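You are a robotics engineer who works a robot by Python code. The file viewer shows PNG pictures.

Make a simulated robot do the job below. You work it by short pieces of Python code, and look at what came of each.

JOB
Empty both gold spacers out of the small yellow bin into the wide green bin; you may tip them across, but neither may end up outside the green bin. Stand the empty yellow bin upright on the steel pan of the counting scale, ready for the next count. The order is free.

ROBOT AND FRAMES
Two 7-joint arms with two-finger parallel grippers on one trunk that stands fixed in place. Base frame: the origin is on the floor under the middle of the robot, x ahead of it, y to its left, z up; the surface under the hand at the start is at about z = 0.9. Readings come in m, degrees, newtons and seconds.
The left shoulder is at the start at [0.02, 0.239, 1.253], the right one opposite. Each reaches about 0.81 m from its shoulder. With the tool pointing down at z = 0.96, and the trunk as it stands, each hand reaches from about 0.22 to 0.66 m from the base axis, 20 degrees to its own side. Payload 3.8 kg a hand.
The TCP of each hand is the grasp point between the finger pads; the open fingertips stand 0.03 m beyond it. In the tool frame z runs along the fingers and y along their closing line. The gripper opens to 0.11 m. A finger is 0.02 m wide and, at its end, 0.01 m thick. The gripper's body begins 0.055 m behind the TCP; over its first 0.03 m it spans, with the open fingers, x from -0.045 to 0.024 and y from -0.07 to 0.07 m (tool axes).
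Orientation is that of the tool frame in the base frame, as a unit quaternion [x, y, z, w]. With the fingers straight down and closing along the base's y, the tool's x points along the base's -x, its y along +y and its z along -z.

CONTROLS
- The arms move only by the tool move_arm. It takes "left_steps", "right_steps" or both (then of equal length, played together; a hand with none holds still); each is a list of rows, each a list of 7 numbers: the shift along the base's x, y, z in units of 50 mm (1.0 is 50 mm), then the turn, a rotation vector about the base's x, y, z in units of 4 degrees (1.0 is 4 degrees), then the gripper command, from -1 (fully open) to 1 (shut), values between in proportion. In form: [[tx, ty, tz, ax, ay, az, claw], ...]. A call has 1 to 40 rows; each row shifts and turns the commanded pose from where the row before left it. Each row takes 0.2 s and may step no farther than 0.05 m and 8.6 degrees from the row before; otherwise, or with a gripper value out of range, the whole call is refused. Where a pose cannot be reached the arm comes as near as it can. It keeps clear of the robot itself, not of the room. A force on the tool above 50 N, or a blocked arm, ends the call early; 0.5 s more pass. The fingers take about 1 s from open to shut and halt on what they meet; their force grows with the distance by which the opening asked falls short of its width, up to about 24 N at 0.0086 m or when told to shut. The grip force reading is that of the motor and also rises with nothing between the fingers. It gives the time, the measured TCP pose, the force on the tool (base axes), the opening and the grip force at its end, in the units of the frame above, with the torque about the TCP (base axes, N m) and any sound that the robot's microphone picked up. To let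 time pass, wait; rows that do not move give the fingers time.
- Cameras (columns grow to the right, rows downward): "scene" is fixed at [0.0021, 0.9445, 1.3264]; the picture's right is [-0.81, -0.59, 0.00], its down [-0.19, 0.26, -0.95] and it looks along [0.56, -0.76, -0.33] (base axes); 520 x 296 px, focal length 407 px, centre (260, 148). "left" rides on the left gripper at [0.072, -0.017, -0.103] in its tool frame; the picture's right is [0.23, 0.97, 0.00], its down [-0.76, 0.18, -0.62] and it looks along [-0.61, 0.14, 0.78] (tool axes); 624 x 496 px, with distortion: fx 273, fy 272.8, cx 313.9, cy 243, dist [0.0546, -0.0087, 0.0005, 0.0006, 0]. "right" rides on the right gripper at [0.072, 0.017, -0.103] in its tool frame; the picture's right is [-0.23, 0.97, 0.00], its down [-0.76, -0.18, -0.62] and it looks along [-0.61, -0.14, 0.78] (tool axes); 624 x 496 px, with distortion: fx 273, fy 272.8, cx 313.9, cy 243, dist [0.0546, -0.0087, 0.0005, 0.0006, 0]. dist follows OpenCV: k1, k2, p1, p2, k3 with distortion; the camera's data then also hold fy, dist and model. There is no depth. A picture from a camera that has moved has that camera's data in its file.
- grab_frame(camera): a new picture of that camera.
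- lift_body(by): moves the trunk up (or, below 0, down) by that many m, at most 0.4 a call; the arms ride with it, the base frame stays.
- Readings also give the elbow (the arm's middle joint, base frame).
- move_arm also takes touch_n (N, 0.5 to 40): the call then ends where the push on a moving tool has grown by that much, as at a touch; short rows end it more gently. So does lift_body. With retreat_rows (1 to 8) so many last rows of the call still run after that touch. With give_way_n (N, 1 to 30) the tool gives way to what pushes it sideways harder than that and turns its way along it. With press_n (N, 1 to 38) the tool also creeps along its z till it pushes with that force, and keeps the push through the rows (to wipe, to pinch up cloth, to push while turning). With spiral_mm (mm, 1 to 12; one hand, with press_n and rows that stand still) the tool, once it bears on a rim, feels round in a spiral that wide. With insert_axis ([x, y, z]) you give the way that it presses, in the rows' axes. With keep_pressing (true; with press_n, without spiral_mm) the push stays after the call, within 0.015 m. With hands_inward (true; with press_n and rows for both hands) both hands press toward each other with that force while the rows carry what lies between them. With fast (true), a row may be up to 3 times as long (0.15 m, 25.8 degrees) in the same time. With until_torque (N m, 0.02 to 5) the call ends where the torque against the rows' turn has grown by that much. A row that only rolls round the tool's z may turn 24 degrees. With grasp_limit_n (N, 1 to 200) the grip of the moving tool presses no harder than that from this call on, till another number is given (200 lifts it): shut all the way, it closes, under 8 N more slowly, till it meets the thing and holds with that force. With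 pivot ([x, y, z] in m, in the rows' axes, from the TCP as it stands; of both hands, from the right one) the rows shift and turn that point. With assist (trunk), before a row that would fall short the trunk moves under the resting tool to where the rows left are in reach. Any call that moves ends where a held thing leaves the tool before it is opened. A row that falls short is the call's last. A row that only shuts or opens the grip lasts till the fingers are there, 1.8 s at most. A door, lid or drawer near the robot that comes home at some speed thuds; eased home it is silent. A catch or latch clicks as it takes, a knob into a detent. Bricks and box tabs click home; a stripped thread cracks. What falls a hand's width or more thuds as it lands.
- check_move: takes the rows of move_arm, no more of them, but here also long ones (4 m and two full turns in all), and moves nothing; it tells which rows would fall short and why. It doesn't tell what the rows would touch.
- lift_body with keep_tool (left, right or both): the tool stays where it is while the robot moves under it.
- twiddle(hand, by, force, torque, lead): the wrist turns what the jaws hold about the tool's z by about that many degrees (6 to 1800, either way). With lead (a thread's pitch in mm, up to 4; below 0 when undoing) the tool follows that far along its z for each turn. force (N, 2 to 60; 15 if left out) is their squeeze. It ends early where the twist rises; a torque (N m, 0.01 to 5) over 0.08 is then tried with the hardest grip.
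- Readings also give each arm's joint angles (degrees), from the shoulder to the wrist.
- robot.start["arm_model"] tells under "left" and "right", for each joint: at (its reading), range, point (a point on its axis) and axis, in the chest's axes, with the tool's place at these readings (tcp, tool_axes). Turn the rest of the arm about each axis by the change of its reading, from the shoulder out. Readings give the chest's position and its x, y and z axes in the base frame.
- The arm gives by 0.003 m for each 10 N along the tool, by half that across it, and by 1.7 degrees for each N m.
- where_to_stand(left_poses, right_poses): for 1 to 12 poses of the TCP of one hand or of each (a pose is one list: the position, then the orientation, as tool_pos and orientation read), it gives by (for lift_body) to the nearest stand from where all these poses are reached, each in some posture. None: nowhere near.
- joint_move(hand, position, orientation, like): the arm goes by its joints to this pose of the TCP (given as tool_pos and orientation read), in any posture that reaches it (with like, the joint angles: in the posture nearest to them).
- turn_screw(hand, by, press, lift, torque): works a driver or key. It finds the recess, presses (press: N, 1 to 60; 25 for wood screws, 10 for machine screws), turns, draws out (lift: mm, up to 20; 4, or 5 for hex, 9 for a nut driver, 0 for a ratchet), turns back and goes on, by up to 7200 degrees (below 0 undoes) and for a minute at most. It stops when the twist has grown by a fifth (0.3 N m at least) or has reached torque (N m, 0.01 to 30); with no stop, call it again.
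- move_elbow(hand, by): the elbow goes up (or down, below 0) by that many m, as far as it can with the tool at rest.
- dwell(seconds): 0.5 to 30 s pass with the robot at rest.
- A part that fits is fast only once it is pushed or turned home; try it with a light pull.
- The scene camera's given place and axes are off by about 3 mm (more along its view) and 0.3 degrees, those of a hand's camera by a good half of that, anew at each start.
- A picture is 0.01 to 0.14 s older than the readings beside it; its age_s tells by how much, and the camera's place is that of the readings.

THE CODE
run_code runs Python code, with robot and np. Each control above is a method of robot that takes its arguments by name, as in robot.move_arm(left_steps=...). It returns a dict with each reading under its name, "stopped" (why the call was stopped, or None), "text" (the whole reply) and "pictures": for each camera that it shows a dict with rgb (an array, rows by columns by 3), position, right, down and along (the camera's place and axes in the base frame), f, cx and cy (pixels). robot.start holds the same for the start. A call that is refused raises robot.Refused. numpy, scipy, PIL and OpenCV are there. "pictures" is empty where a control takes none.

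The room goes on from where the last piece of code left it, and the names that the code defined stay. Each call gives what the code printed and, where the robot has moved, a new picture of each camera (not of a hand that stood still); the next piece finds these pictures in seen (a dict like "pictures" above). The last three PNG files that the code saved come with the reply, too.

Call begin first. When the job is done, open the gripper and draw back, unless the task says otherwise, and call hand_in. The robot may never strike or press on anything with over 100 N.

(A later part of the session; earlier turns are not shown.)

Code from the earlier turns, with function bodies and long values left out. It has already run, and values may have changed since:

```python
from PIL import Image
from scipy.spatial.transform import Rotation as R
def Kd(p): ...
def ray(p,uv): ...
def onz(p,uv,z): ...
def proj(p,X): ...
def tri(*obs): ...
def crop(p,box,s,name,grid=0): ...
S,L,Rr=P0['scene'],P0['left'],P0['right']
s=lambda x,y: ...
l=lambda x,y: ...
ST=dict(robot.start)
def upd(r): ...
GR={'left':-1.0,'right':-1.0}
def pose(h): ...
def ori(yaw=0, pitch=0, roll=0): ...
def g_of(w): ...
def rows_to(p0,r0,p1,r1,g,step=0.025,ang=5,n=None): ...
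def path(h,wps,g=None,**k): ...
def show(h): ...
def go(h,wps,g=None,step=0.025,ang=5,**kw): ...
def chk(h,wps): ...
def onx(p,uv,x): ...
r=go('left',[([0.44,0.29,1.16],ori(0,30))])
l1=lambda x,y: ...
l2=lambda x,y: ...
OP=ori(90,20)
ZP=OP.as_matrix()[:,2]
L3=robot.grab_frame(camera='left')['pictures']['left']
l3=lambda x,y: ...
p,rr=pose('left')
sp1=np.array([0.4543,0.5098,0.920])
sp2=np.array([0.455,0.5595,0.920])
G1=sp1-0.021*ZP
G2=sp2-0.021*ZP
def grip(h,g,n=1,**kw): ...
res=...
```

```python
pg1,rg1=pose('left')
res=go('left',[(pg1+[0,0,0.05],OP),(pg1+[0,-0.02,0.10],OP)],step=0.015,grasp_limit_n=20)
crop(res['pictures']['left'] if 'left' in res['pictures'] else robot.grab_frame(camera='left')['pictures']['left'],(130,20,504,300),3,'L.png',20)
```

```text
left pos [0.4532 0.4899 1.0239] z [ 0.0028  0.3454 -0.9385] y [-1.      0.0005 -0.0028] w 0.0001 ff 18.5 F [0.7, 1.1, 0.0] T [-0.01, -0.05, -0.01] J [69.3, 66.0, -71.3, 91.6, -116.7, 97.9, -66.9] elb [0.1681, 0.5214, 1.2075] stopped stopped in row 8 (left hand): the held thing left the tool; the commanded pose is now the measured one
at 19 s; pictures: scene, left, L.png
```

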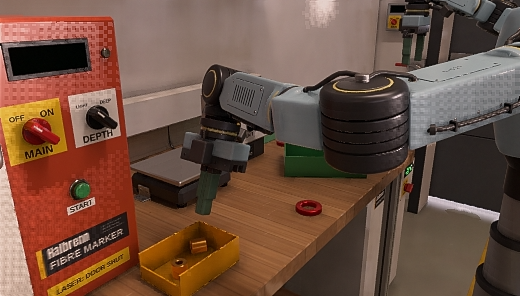

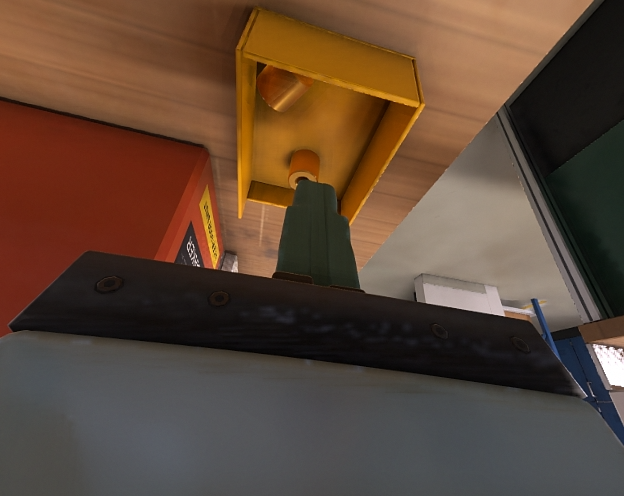

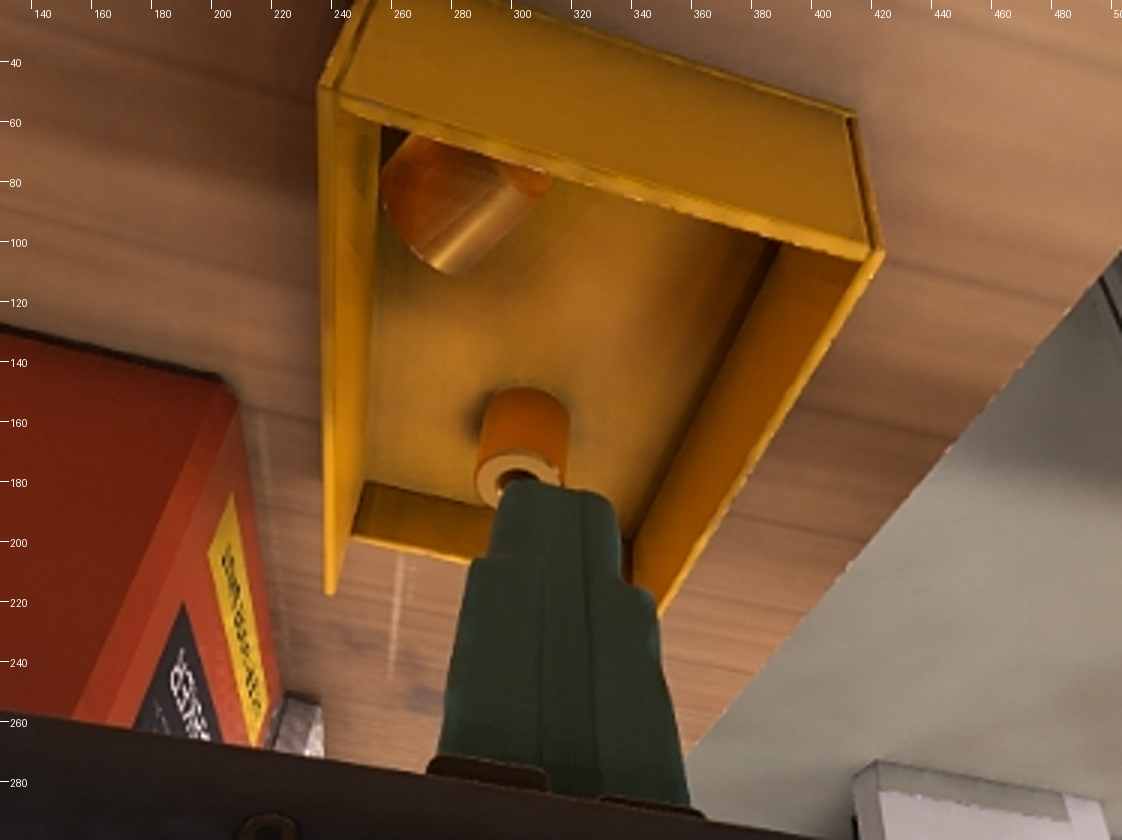

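```python
print(res['text'])
L4=seen['left']; S4=seen['scene']
crop(S4,(120,190,260,296),8,'S.png',10)
print(onz(L4,(282,85),0.916))
```

```text
time_s: 18.5
left_tool_pos: [0.4532, 0.4899, 1.0239]
left_orientation: [-0.696, 0.696, 0.123, 0.125]
left_ft_force: [0.7, 1.1, 0.0]
left_ft_torque: [-0.01, -0.05, -0.01]
left_grip_width: 0.0001
left_finger_force: 18.5
left_joint angles: [69.3, 66.0, -71.3, 91.6, -116.7, 97.9, -66.9]
left_elbow: [0.1681, 0.5214, 1.2075]
right_tool_pos: [0.358, -0.2988, 1.2088]
right_orientation: [0.0, 1.0, 0.0, 0.0]
right_ft_force: [-0.2, 0.5, -0.5]
right_ft_torque: [0.01, -0.01, 0.01]
right_grip_width: 0.1099
right_finger_force: 0.1
right_joint angles: [105.1, 64.6, -80.4, 117.5, -72.9, 107.3, -123.9]
right_elbow: [0.1759, -0.5158, 1.3021]
left joints allow a turn about the tool's z of: [100.0, -250.0]
trunk travel left (down, up): [-0.351, 0.219]
chest position: [-0.0015, 0.0004, 1.2547]
chest axes: [[1.0, 0.0, 0.0], [0.0, 1.0, -0.0001], [0.0, 0.0001, 1.0]]
stopped in row 8 (left hand): the held thing left the tool; the commanded pose is now the measured one
[0.483  0.4927 0.916 ]
at 19 s; pictures: S.png
```

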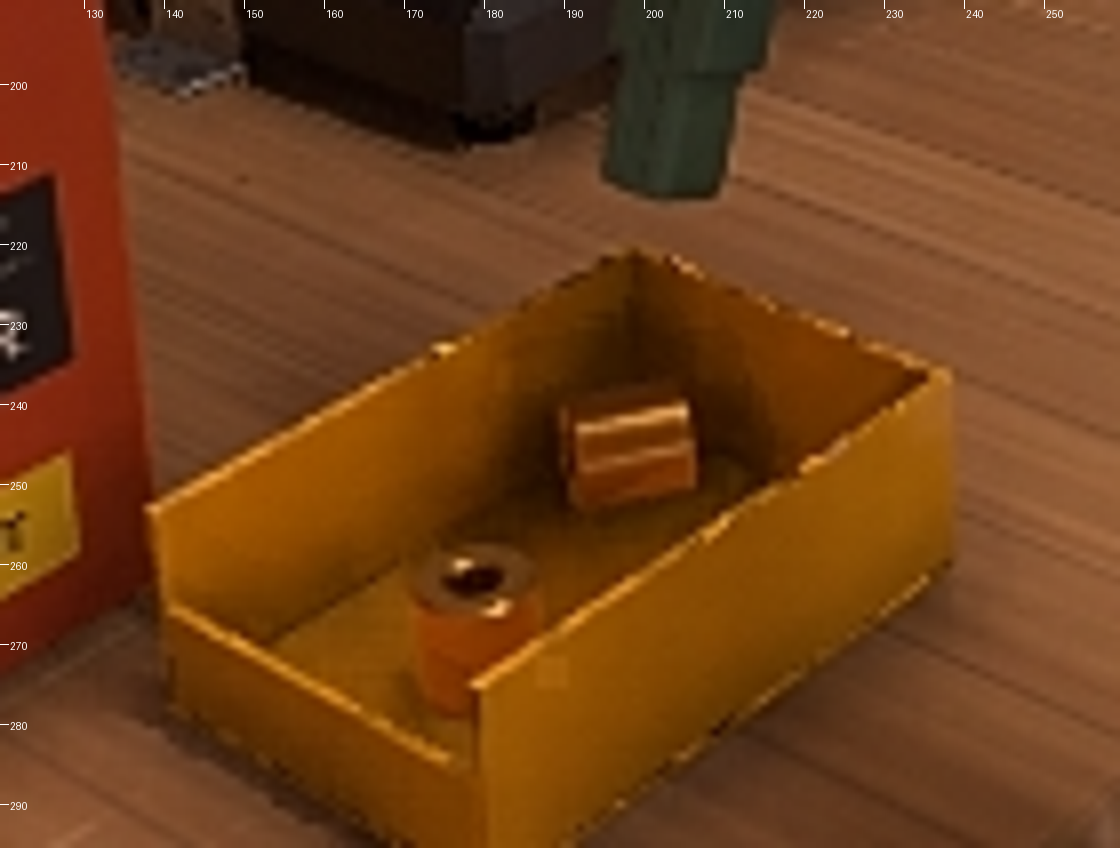

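```python
TH=45.; UT,WT=0.050,0.034
def binpose(lip,yaw,phi,ref=(0.14,0.025)):
    # TCP pose so that bin point ref (u,w) is at lip; yaw = heading of the bin's front; phi = front-down tilt
    Rb=R.from_euler('z',yaw,degrees=True)*R.from_euler('y',phi,degrees=True)
    return np.array(lip)+Rb.apply([UT-ref[0],0,WT-ref[1]]), ori(yaw,TH-phi)
OB=ori(89.2,TH); GB=np.array([0.4545,0.465+UT,0.901+WT])
pour=[binpose([0.50,-0.03,1.00],35,0),binpose([0.495,-0.03,0.985],60,20),binpose([0.495,-0.04,0.96],90,45),binpose([0.495,-0.045,0.94],95,70),binpose([0.495,-0.05,0.93],95,95),binpose([0.495,-0.055,0.94],95,120),binpose([0.495,-0.055,0.96],95,135)]
for p_,r_ in pour: print(p_,r_.as_matrix()[:,2])
def chk2(h,wps):
    p,r=pose(h); rows=[]
    for p1,r1 in wps:
        rows+=rows_to(p,r,p1,r1,GR[h],n=1); p,r=np.array(p1),r1
    print(robot.check_move(**{h+'_steps':[[float(x) for x in q] for q in rows]})['text'])
chk2('left',[(GB+[0,0,0.06],OB),(GB,OB),(GB+[0,-0.02,0.08],OB),([0.44,0.25,1.02],ori(50,TH))]+pour)
chk2('left',[([0.50,0.29,1.06],ori(0,TH)),([0.697,0.298,1.03],ori(0,TH)),([0.697,0.298,1.0],ori(0,TH))])
chk2('right',[([0.40,-0.38,1.20],ori(42,22))])
```

```text
[ 0.4263 -0.0816  1.009 ] [ 0.5792  0.4056 -0.7071]
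[ 0.4543 -0.1006  1.0242] [ 0.2113  0.366  -0.9063]
[ 0.495  -0.0973  1.03  ] [ 0.  0. -1.]
[ 0.4969 -0.0672  1.0277] [ 0.0368 -0.421  -0.9063]
[ 0.4935 -0.0333  1.0189] [ 0.0668 -0.7631 -0.6428]
[ 0.4904 -0.0024  1.0134] [ 0.0842 -0.9623 -0.2588]
[0.4889 0.0147 1.0173] [ 0.0872 -0.9962 -0.    ]
every row is in reach
every row is in reach
right hand would fall short: row 1 (row 1: joint 7 at its end (1 is at the shoulder); short by 0.022 m and 11.0 degrees; another posture of the arm reaches the last pose; with assist the robot looks for a place from which the rows are in reach)
at 19 s; pictures: scene
```

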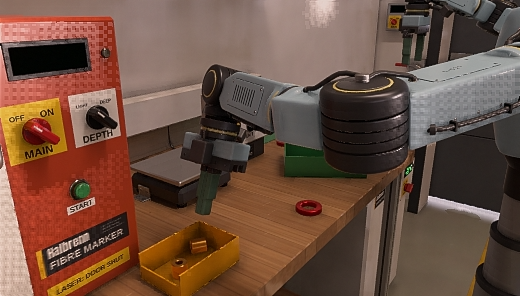

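```python
chk2('right',[([0.42,-0.36,1.18],ori(15,12,20))])
res=go('left',[([0.454,0.49,1.025],OP)],g=-1.0,grasp_limit_n=200)
res=go('left',[(GB+[0,0,0.06],OB)],g=-1.0)
L5=robot.grab_frame(camera='left')['pictures']['left']; crop(L5,(130,0,504,300),3,'L5.png',20)
print(ori(15,12,20).as_matrix())
```

```text
every row is in reach
left pos [0.4559 0.4921 1.0234] z [-0.007   0.3414 -0.9399] y [-1.     -0.0012  0.007 ] w 0.1098 ff 0.1 F [0.2, 0.1, -0.3] T [0.02, -0.01, 0.02] J [69.4, 65.6, -71.3, 91.0, -116.5, 98.2, -67.3] elb [0.173, 0.5215, 1.2069] stopped None
left pos [0.4525 0.5147 0.9963] z [ 0.014   0.7048 -0.7093] y [-0.9999  0.0155 -0.0043] w 0.1098 ff 0.0 F [0.8, 0.0, -0.6] T [-0.01, 0.04, -0.01] J [67.3, 61.7, -80.8, 93.2, -139.9, 103.1, -60.1] elb [0.1897, 0.5093, 1.1902] stopped None
[[-0.9448 -0.3119  0.1002]
 [-0.2532  0.8893  0.3809]
 [-0.2079  0.3345 -0.9192]]
at 21 s; pictures: scene, left, L5.png
```

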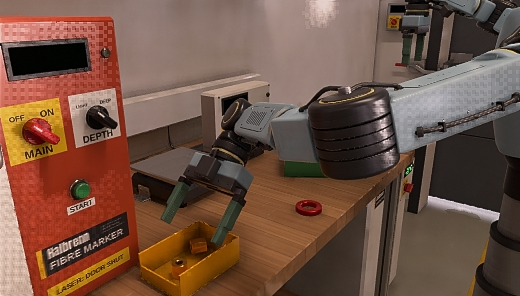

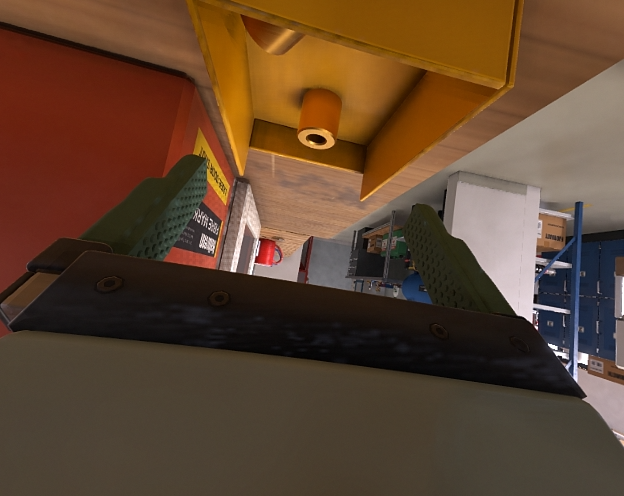

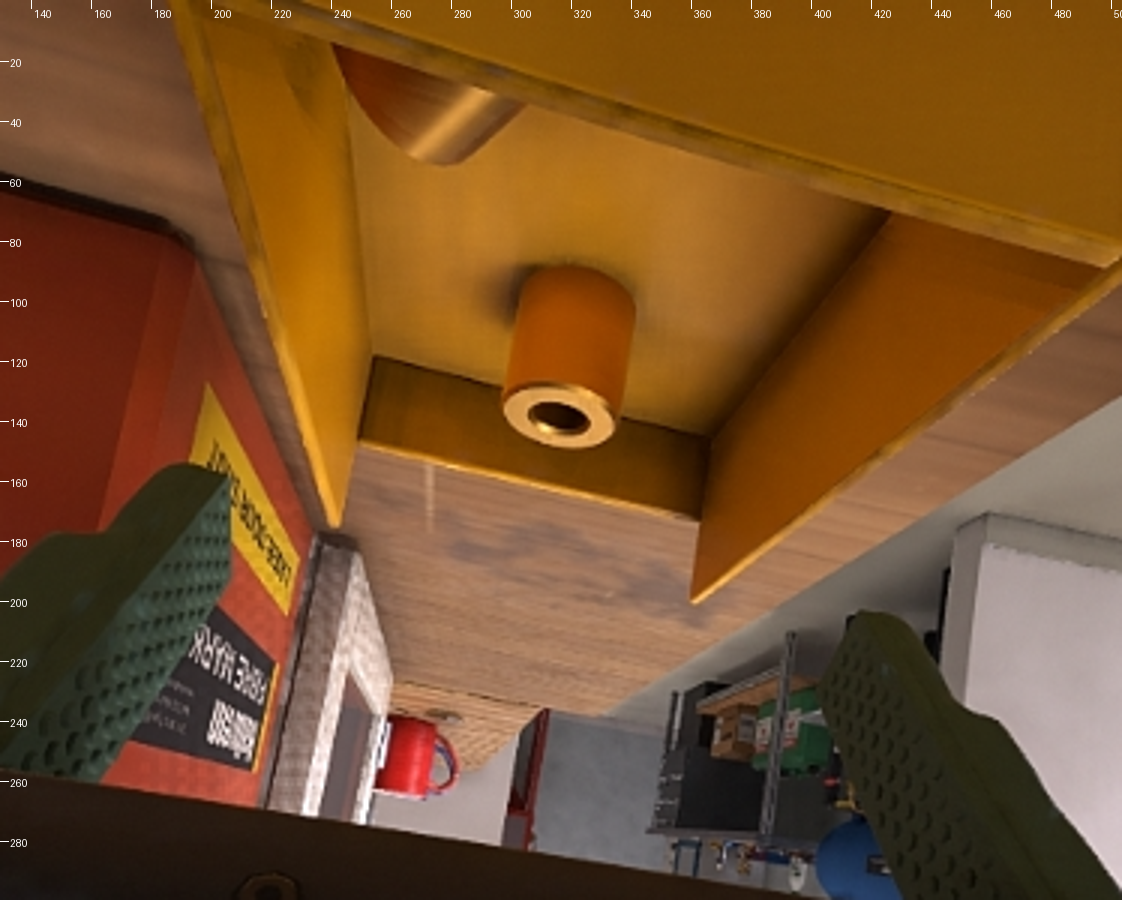

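```python
l5=lambda x,y:(L5,(130+x/3-1/3,y/3-1/3))
print('front far',onz(*l5(334,526),0.951),'front near',onz(*l5(693,602),0.951))
for uv in [(172,0),(215,155),(270,345),(1122,282),(900,443)]: print(uv,onz(*l5(*uv),0.951))
print(onz(L5,(513,85),0.951))
CMD={'left':(np.array([0.4526,0.5129,0.9966]),pose('left')[1]),'right':(np.array([0.36,-0.30,1.21]),ori())}
def go(h,wps,g=None,step=0.025,ang=5,hold=0,**kw):
    p,r=CMD[h]; rows=[]
    if g is not None: GR[h]=g
    for p1,r1 in wps:
        r1=r if r1 is None else r1
        rows+=rows_to(p,r,p1,r1,GR[h],step=step,ang=ang); p,r=np.array(p1,float),r1
    rows+=[[0,0,0,0,0,0,GR[h]]]*hold
    rows=[[float(x) for x in q] for q in rows]
    for i in range(0,len(rows),40):
        res=upd(robot.move_arm(**{h+'_steps':rows[i:i+40]},**kw))
        for ln in res['text'].split('\n'):
            if any(w in ln for w in('sound','heard','short','thud','click','micro')): print('  >>',ln)
        if res['stopped']: break
    CMD[h]=pose(h) if res['stopped'] else (p,r)
    show(h); return res
res=go('right',[([0.42,-0.36,1.18],ori(15,12,20))])
R2=robot.grab_frame(camera='right')['pictures']['right']; crop(R2,(150,0,624,330),3,'R2.png',20)
```

```text
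front far [0.5042 0.5954 0.951 ] front near [0.4098 0.5953 0.951 ]
(172, 0) [0.5028 0.4622 0.951 ]
(215, 155) [0.5036 0.4794 0.951 ]
(270, 345) [0.5048 0.5162 0.951 ]
(1122, 282) [0.4066 0.4636 0.951 ]
(900, 443) [0.4083 0.5014 0.951 ]
[0.4071 0.4598 0.951 ]
right pos [ 0.4183 -0.3599  1.1788] z [ 0.1017  0.3814 -0.9188] y [-0.3086  0.8901  0.3354] w 0.1099 ff 0.0 F [0.5, 0.2, 0.6] T [0.01, 0.03, -0.03] J [93.8, 74.4, -77.1, 102.1, -68.8, 89.6, -166.3] elb [0.1348, -0.54, 1.2687] stopped None
at 23 s; pictures: scene, right, R2.png
```

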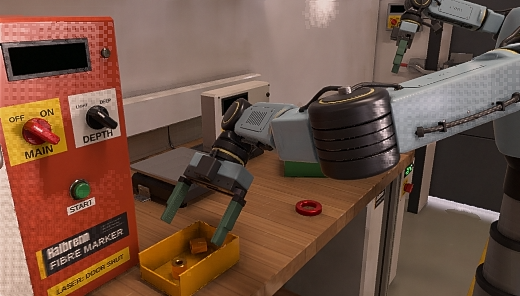

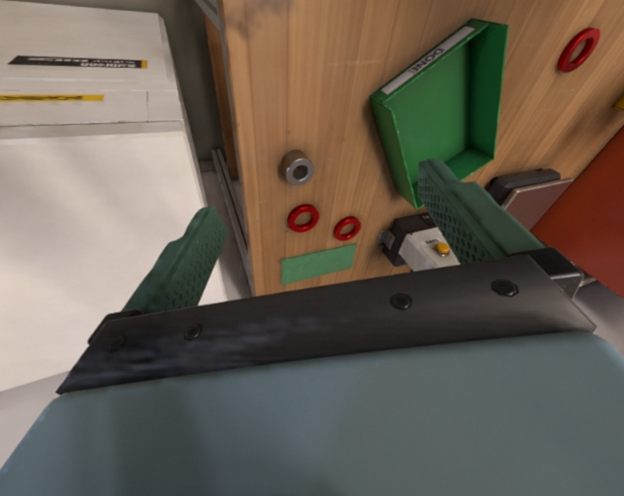

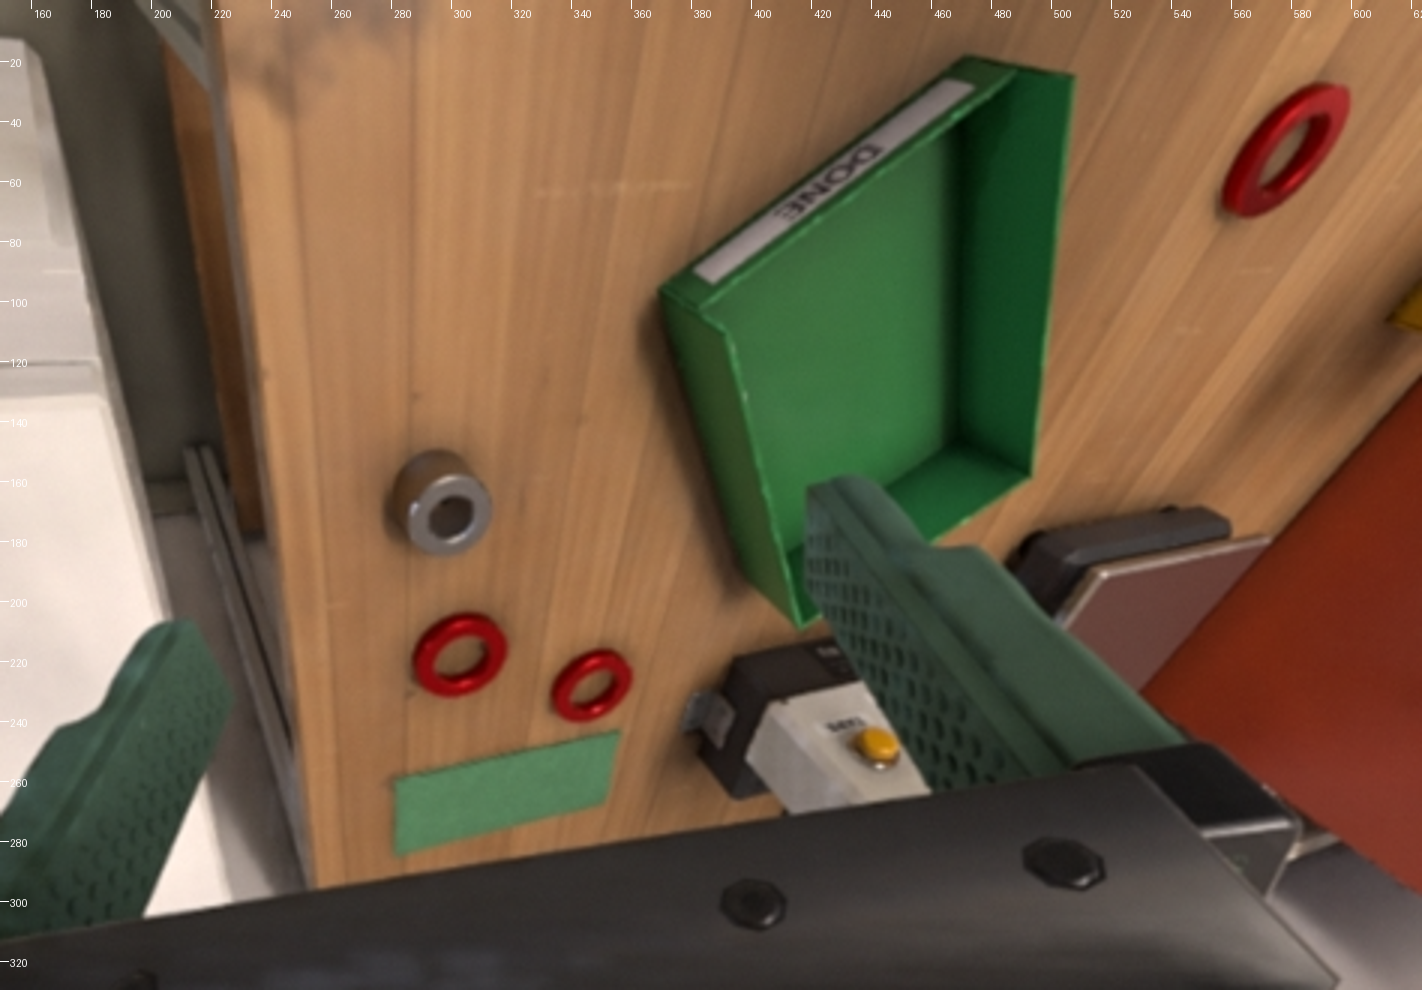

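```python
r2=lambda x,y:(R2,(150+x/3-1/3,y/3-1/3))
GA=tri(r2(1032,477),r(755,375),l(170,410),l1(233,93)) if False else None
rr_=lambda x,y:(Rr,(x/2-.25,y/2-.25))
print('A',tri(r2(1032,477),rr_(755,375),l(170,410),l1(233,93)))
print('B',tri(r2(1075,75),rr_(512,122)))
print('C',tri(r2(724,328),rr_(374,324)))
print('D',tri(r2(801,629),rr_(611,495),l1(50,168)))
print('B bottom',tri(r2(968,56),rr_(527,111)))
print('panNR',tri(r2(1100,572),l1(492,290)),'panNL',tri(r2(1272,540),l1(742,348)))
print('head bottom-left front',tri(l1(473,332),s(648,463)),'head top-left front',tri(l1(422,535),s(645,290)))
GB=np.array([0.4552,0.515,0.935])
res=go('left',[(GB+[0,0,0.04],OB),(GB,OB)],step=0.008,touch_n=4)
```

```text
A (array([0.5481, 0.0891, 0.9592]), [0.0011, 0.001, 0.0009, 0.0007])
B (array([ 0.3671, -0.028 ,  0.9585]), [0.0009, 0.0009])
C (array([ 0.4527, -0.1594,  0.956 ]), [0.0009, 0.0009])
D (array([ 0.6334, -0.0409,  0.9592]), [0.0017, 0.0009, 0.0011])
B bottom (array([ 0.3673, -0.0277,  0.9018]), [0.0004, 0.0004])
panNR (array([0.6329, 0.2109, 0.9671]), [0.0006, 0.0006]) panNL (array([0.6321, 0.3867, 0.9697]), [0.0008, 0.0008])
head bottom-left front (array([0.6953, 0.1929, 0.9597]), [0.0005, 0.0005]) head top-left front (array([0.6875, 0.1973, 1.1209]), [0.0048, 0.0048])
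left pos [0.4551 0.516  0.9342] z [ 0.0075  0.7102 -0.7039] y [-0.9999  0.0128  0.0023] w 0.1098 ff 0.0 F [0.3, 0.7, 0.4] T [-0.03, -0.01, -0.02] J [62.1, 57.8, -83.1, 86.3, -142.6, 96.6, -57.2] elb [0.1991, 0.4952, 1.1669] stopped None
at 26 s; pictures: scene, left
```

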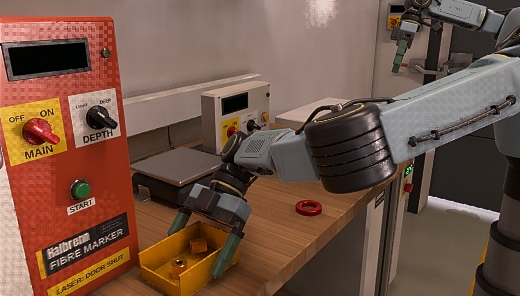

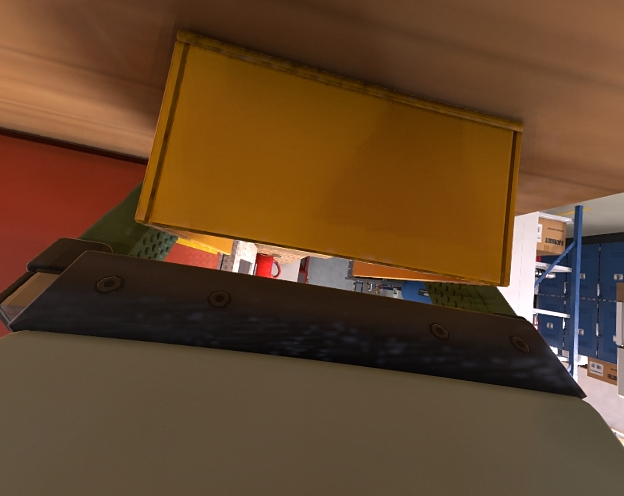

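```python
res=grip('left',1.0,3)
La=robot.grab_frame(camera='left')['pictures']['left']; pgb,rgb_=pose('left')
res=go('left',[(GB+[0,0,0.015],OB)],step=0.005)
d=upd(robot.dwell(seconds=2.0)); print(d['left_mean force'],d['left_ft_torque'],d['left_grip_width'],d['left_finger_force'])
Lb=robot.grab_frame(camera='left')['pictures']['left']
Image.fromarray(np.hstack([La['rgb'],Lb['rgb']])).save('cmp.png')
```

```text
left pos [0.4552 0.5159 0.9342] z [ 0.0075  0.7102 -0.7039] y [-0.9999  0.0128  0.0023] w 0.0996 ff 24.1 F [0.4, 0.8, -0.2] T [0.02, -0.02, -0.01] J [62.1, 57.8, -83.1, 86.3, -142.6, 96.6, -57.2] elb [0.1991, 0.4952, 1.1669] stopped None
left pos [0.4562 0.5163 0.9505] z [ 0.0099  0.7067 -0.7075] y [-0.9999  0.016   0.002 ] w 0.0996 ff 24.2 F [-0.1, -0.4, -1.6] T [-0.04, 0.03, 0.0] J [63.4, 58.7, -82.6, 87.8, -142.0, 98.2, -58.0] elb [0.1928, 0.4969, 1.1752] stopped None
[0.03, -0.02, -1.37] [0.0, 0.0, 0.02] 0.0996 23.7
at 30 s; pictures: scene, left, cmp.png
```

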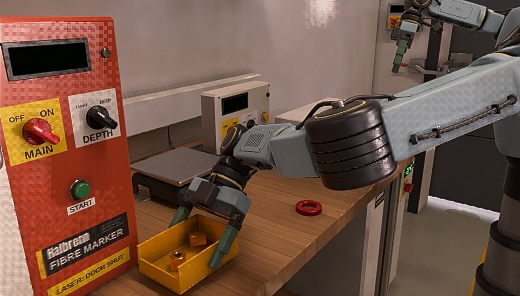

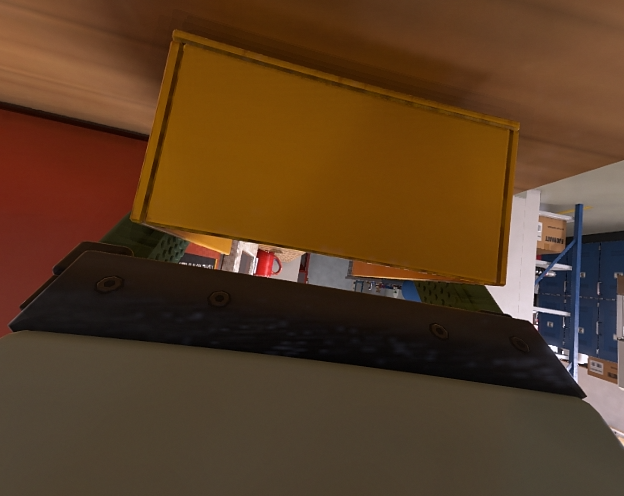

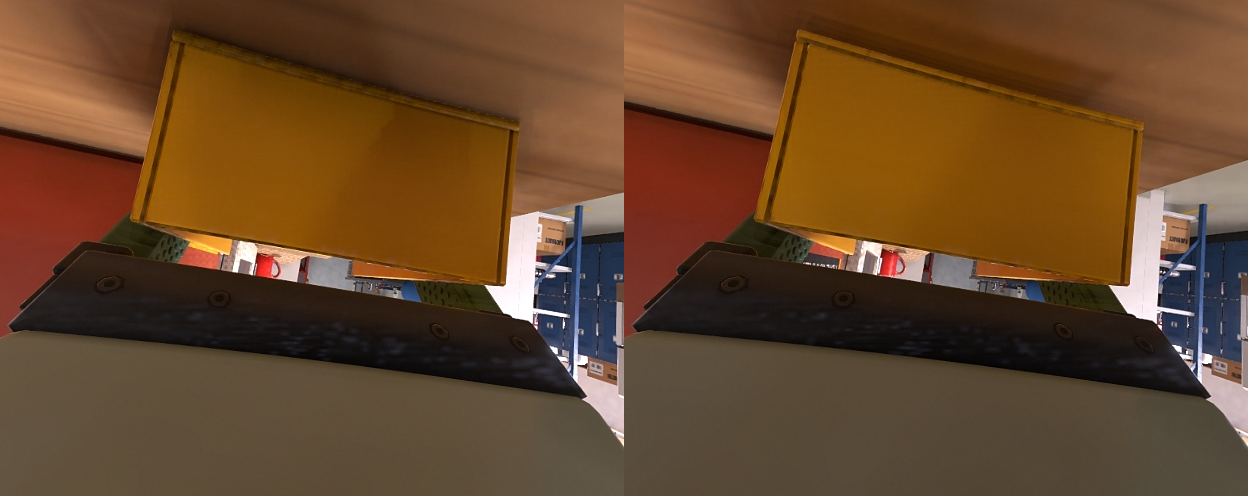

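```python
GC=np.array([0.5003,-0.035]); gu=np.array([0.840,0.543]); gu/=np.linalg.norm(gu); gv=np.array([-gu[1],gu[0]])
def gdist(X):
    a=(X[:,:2]-GC)@gu; b=(X[:,:2]-GC)@gv; z=X[:,2]
    def box(ca,cb,ha,hb,top):
        return np.sqrt(np.maximum(abs(a-ca)-ha,0)**2+np.maximum(abs(b-cb)-hb,0)**2+np.maximum(z-top,0)**2)
    w=np.min([box(0,.078,.11,.002,.96),box(0,-.078,.11,.002,.96),box(.108,0,.002,.08,.96),box(-.108,0,.002,.08,.932)],0)
    return w.min(),(z-0.905).min()
def grid(x,y,z,n=15): return np.stack(np.meshgrid(np.linspace(*x,n),np.linspace(*y,n),np.linspace(*z,n)),-1).reshape(-1,3)
Bb=grid((-UT,0.14-UT),(-.05,.05),(-WT,0.05-WT),29)
Bt=ori(0,TH).inv().apply(Bb)
Ht=np.vstack([grid((-.01,.01),(-.072,.072),(-.055,.03)),grid((-.045,.024),(-.08,.08),(-.085,-.055)),grid((-.047,.04),(-.08,.08),(-.14,-.085)),grid((.045,.1),(-.045,.01),(-.13,-.085)),grid((-.05,.05),(-.06,.06),(-.24,-.14))])
def clear(p,r): return np.round(gdist(p+r.apply(Bt))+gdist(p+r.apply(Ht)),3)
PW=[([0.51,-0.02,1.005],40,0),([0.505,-0.02,0.985],65,20),([0.50,-0.02,0.96],90,45),([0.50,-0.025,0.94],100,70),([0.50,-0.035,0.93],100,88),([0.50,-0.045,0.932],100,105),([0.50,-0.05,0.94],100,120),([0.50,-0.05,0.96],100,135)]
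pour=[binpose(*w) for w in PW]
for i in range(len(pour)-1):
    (p0,r0),(p1,r1)=pour[i],pour[i+1]
    for t in (0,.33,.67)+((1,) if i==len(pour)-2 else ()):
        print(PW[i][2],t,p0+(p1-p0)*t,clear(p0+(p1-p0)*t,R.from_rotvec((r1*r0.inv()).as_rotvec()*t)*r0))
carry=[([0.45,0.44,0.985],OB),([0.44,0.25,1.015],ori(55,TH)),([0.44,0.10,1.018],ori(40,TH)),pour[0]]
chk2('left',carry+pour[1:])
res=go('left',carry,step=0.015,ang=3)
R3=robot.grab_frame(camera='right')['pictures']['right']; crop(R3,(320,0,624,260),4,'R3.png',20)
```

```text
0 0 [ 0.4411 -0.0779  1.014 ] [0.026 0.075 0.026 0.081]
0 0.33 [ 0.4508 -0.0831  1.0174] [0.023 0.067 0.029 0.081]
0 0.67 [ 0.4608 -0.0886  1.0209] [0.023 0.061 0.031 0.084]
20 0 [ 0.4706 -0.0939  1.0242] [0.023 0.057 0.033 0.088]
20 0.33 [ 0.4803 -0.0884  1.0261] [0.024 0.048 0.036 0.088]
20 0.67 [ 0.4903 -0.0827  1.0281] [0.024 0.041 0.038 0.09 ]
45 0 [ 0.5    -0.0773  1.03  ] [0.025 0.037 0.04  0.095]
45 0.33 [ 0.5013 -0.0673  1.0292] [0.022 0.031 0.041 0.092]
45 0.67 [ 0.5026 -0.057   1.0284] [0.023 0.028 0.044 0.091]
70 0 [ 0.5039 -0.047   1.0277] [0.026 0.026 0.047 0.091]
70 0.33 [ 0.5023 -0.0411  1.0252] [0.028 0.025 0.048 0.089]
70 0.67 [ 0.5006 -0.0351  1.0227] [0.031 0.024 0.05  0.088]
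88 0 [ 0.499  -0.0292  1.0203] [0.033 0.024 0.052 0.086]
88 0.33 [ 0.4975 -0.024   1.0191] [0.031 0.023 0.053 0.087]
88 0.67 [ 0.4959 -0.0187  1.0178] [0.028 0.021 0.053 0.087]
105 0 [ 0.4944 -0.0135  1.0166] [0.026 0.021 0.045 0.088]
105 0.33 [ 0.4933 -0.0084  1.0156] [0.025 0.021 0.038 0.089]
105 0.67 [ 0.492  -0.0031  1.0145] [0.024 0.021 0.031 0.086]
120 0 [0.4908 0.002  1.0134] [0.024 0.022 0.024 0.079]
120 0.33 [0.4898 0.0076 1.0147] [0.025 0.027 0.02  0.075]
120 0.67 [0.4888 0.0133 1.016 ] [0.027 0.032 0.016 0.071]
120 1 [0.4878 0.0189 1.0173] [0.027 0.037 0.012 0.062]
every row is in reach
left pos [ 0.4408 -0.0771  1.0149] z [ 0.5398  0.456  -0.7076] y [-0.6462  0.7632 -0.0012] w 0.0996 ff 23.8 F [-0.7, -0.1, -1.1] T [-0.02, 0.01, -0.03] J [92.7, -17.4, -112.0, 76.7, -113.9, 100.4, -44.4] elb [0.3207, 0.1183, 1.2547] stopped None
at 39 s; pictures: scene, left, R3.png
```

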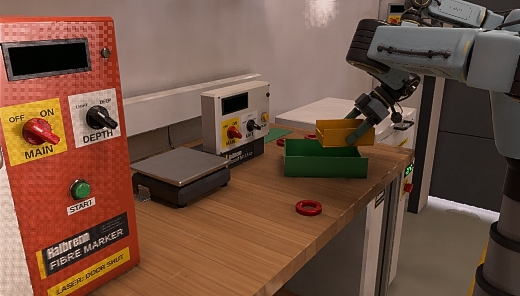

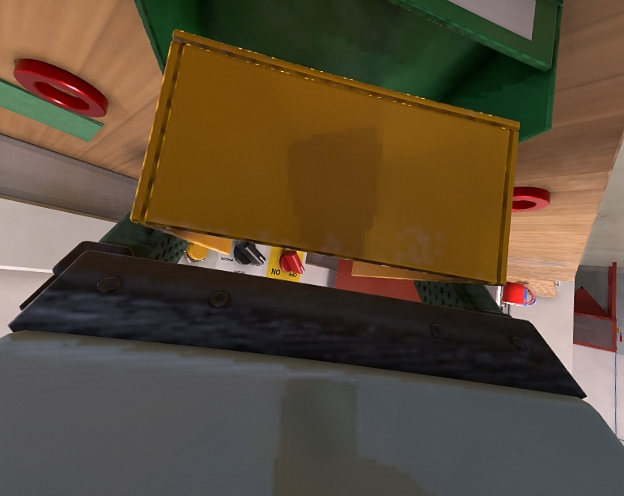

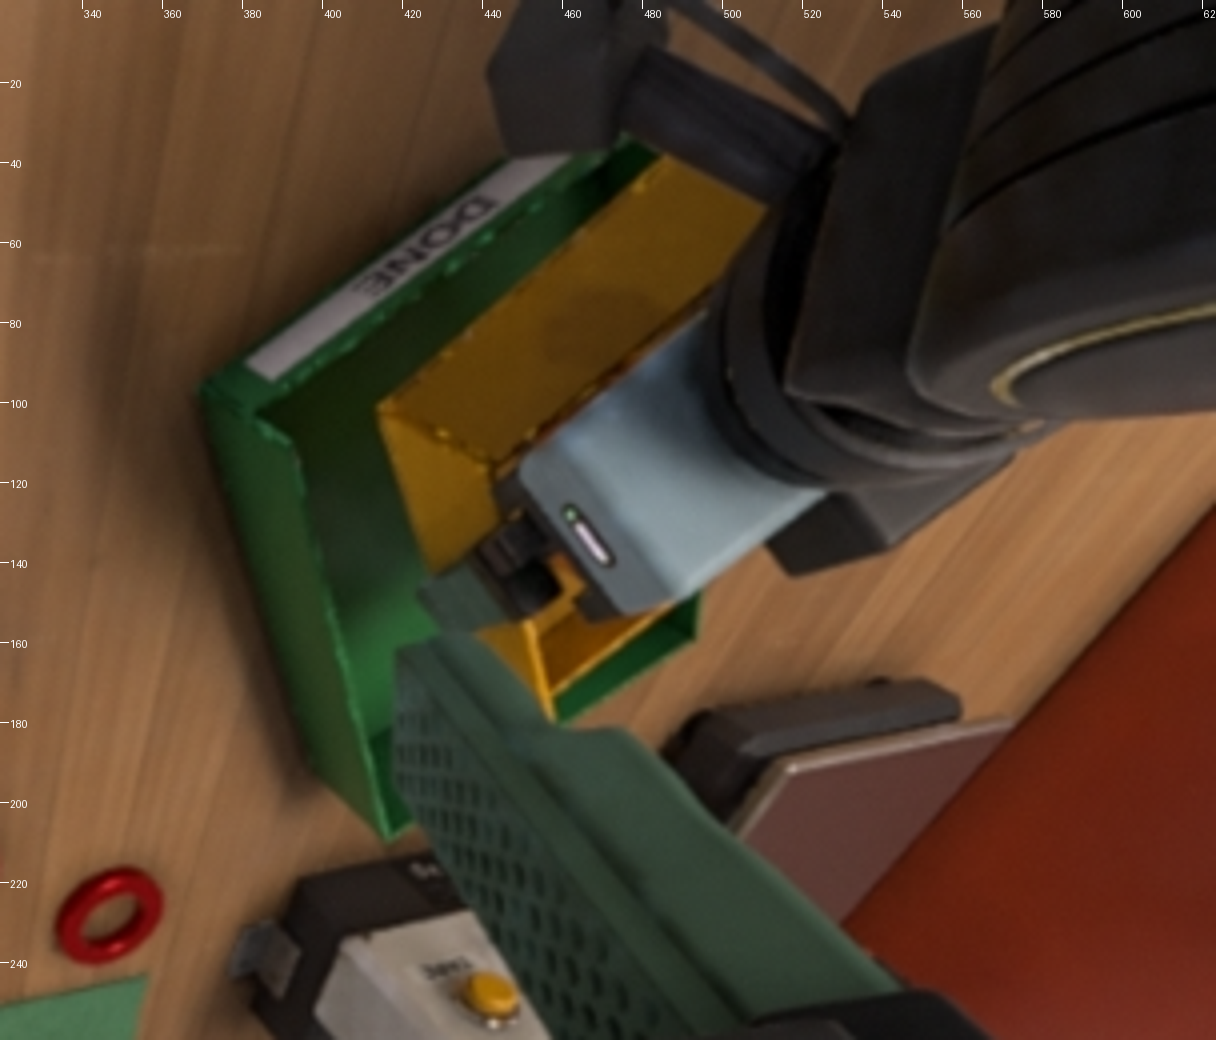

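```python
chk2('left',pour[1:])
res=go('left',pour[1:4],step=0.008,ang=2.5,touch_n=6)
R4=robot.grab_frame(camera='right')['pictures']['right']; crop(R4,(320,0,624,260),3,'R4.png',20)
crop(robot.grab_frame(camera='scene')['pictures']['scene'],(240,60,440,210),5,'S.png',20)
```

```text
every row is in reach
left pos [ 0.5049 -0.0443  1.0284] z [ 0.0744 -0.4149 -0.9068] y [-0.9853 -0.1708 -0.0027] w 0.0996 ff 24.4 F [-0.1, -0.2, -1.6] T [0.01, -0.01, -0.01] J [77.2, 13.8, -80.0, 79.0, -96.3, 70.4, -17.6] elb [0.3291, 0.2867, 1.1862] stopped None
at 47 s; pictures: scene, left, R4.png, S.png
```

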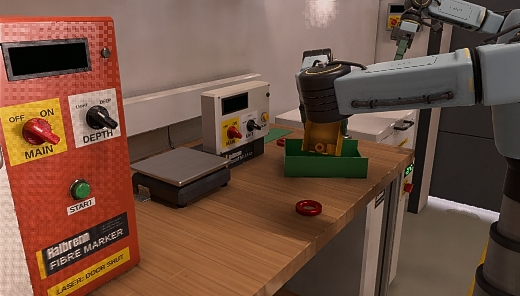

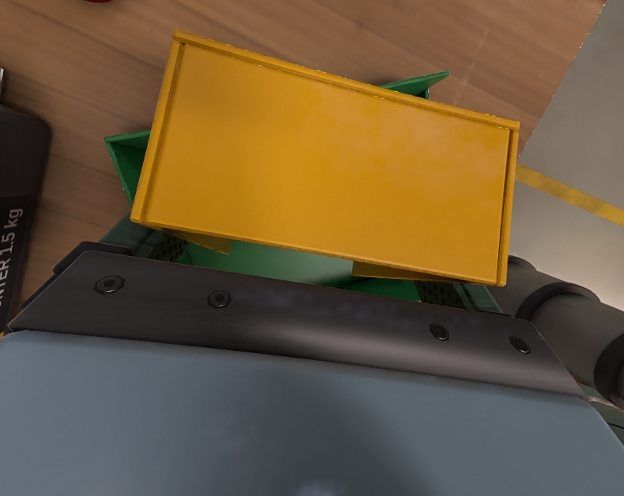

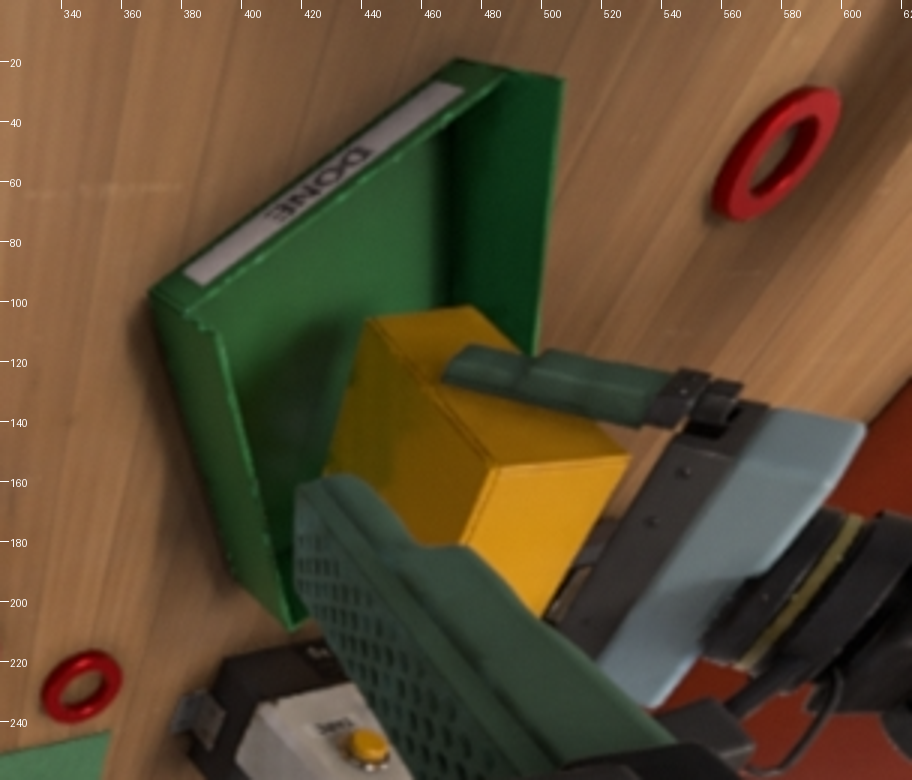

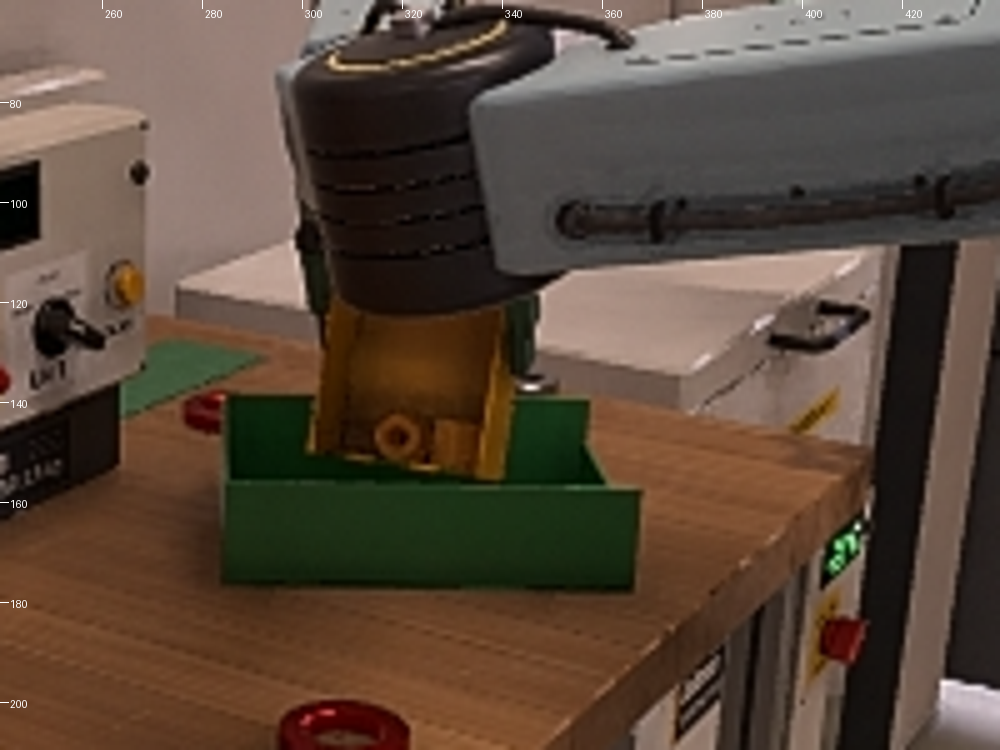

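```python
res=go('left',pour[4:7],step=0.008,ang=2.0,touch_n=6)
d=upd(robot.dwell(seconds=1.5)); print(d['left_mean force'])
R5=robot.grab_frame(camera='right')['pictures']['right']; crop(R5,(320,0,624,260),3,'R5.png',20)
crop(robot.grab_frame(camera='scene')['pictures']['scene'],(240,60,440,210),5,'S.png',20)
```

```text
left pos [0.4915 0.0038 1.0143] z [ 0.1648 -0.9523 -0.2569] y [-0.9853 -0.171   0.0018] w 0.0996 ff 24.2 F [0.4, -0.7, -0.1] T [-0.01, 0.0, 0.01] J [43.7, 30.0, -54.9, 89.6, -70.1, 40.3, -61.8] elb [0.2332, 0.3813, 1.0502] stopped None
[-0.22, -0.12, -0.9]
at 55 s; pictures: scene, left, R5.png, S.png
```

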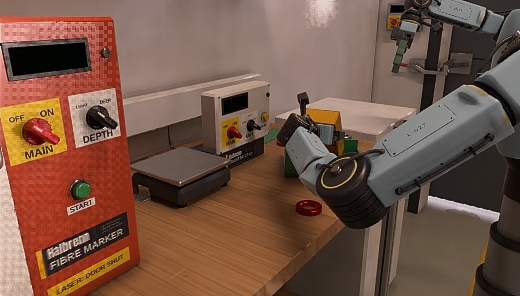

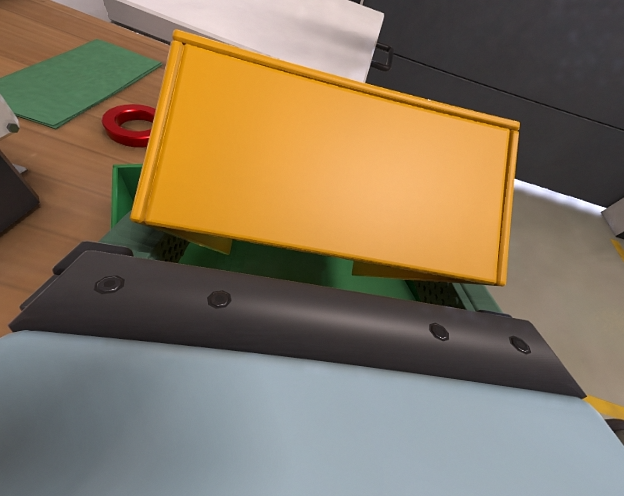

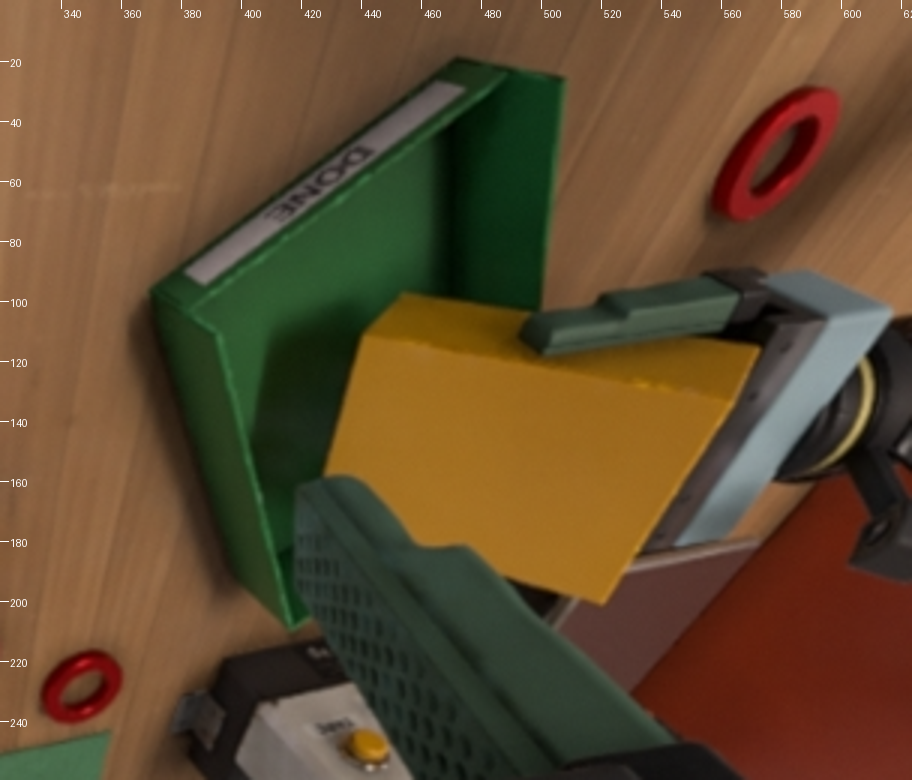

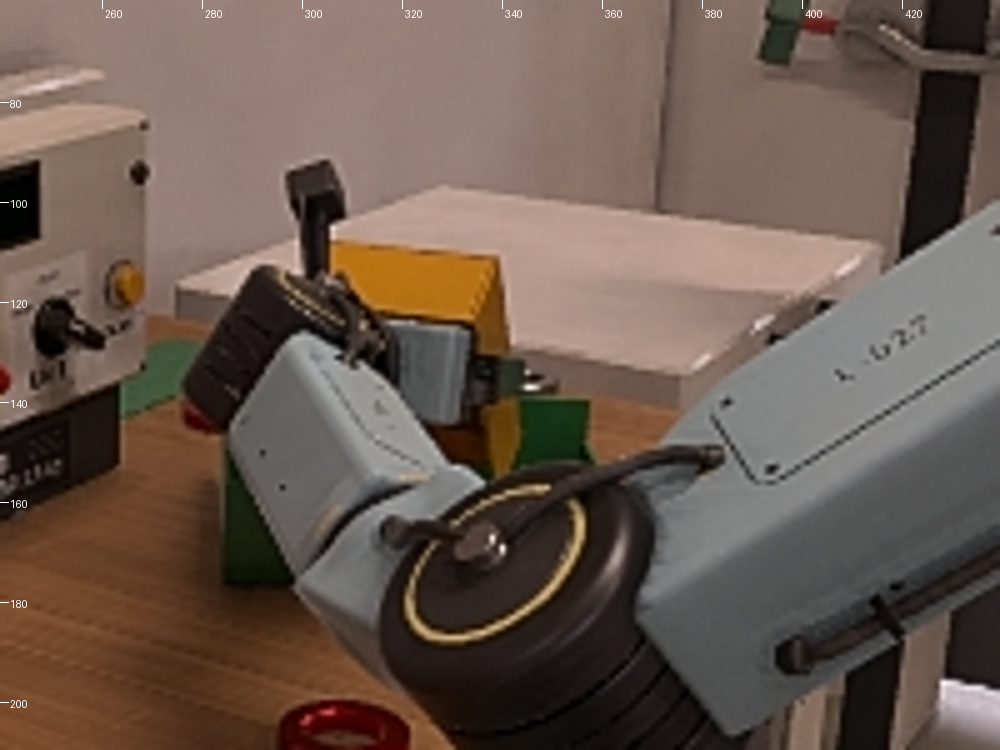

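```python
w=[binpose([0.50,-0.05,0.958],100,130)]
res=go('left',w,step=0.006,ang=2.0,touch_n=6,hold=4)
w=[binpose([0.50,-0.05,0.985],100,120),binpose([0.50,-0.03,1.01],95,65)]
chk2('left',w)
res=go('left',w,step=0.008,ang=3,touch_n=6)
d=upd(robot.dwell(seconds=1.5)); print(d['left_mean force'])
R6=robot.grab_frame(camera='right')['pictures']['right']; crop(R6,(320,0,624,260),3,'R6.png',20)
crop(robot.grab_frame(camera='scene')['pictures']['scene'],(240,60,440,210),5,'S.png',20)
```

```text
left pos [0.4891 0.0163 1.0224] z [ 0.1748 -0.9808 -0.0863] y [-0.9845 -0.1755  0.0004] w 0.0996 ff 24.3 F [0.8, -0.1, -1.4] T [0.0, -0.01, -0.02] J [36.3, 28.1, -46.1, 88.0, -60.4, 42.9, -75.0] elb [0.2127, 0.369, 1.0265] stopped None
every row is in reach
left pos [ 0.5035 -0.0581  1.0962] z [ 0.0355 -0.3373 -0.9407] y [-0.9962 -0.0871 -0.0063] w 0.0996 ff 24.2 F [0.7, -0.8, -1.0] T [-0.04, -0.01, 0.0] J [86.2, 8.9, -79.9, 74.1, -89.6, 79.4, -20.7] elb [0.3437, 0.2606, 1.2375] stopped None
[0.0, 0.04, -1.01]
at 64 s; pictures: scene, left, R6.png, S.png
```

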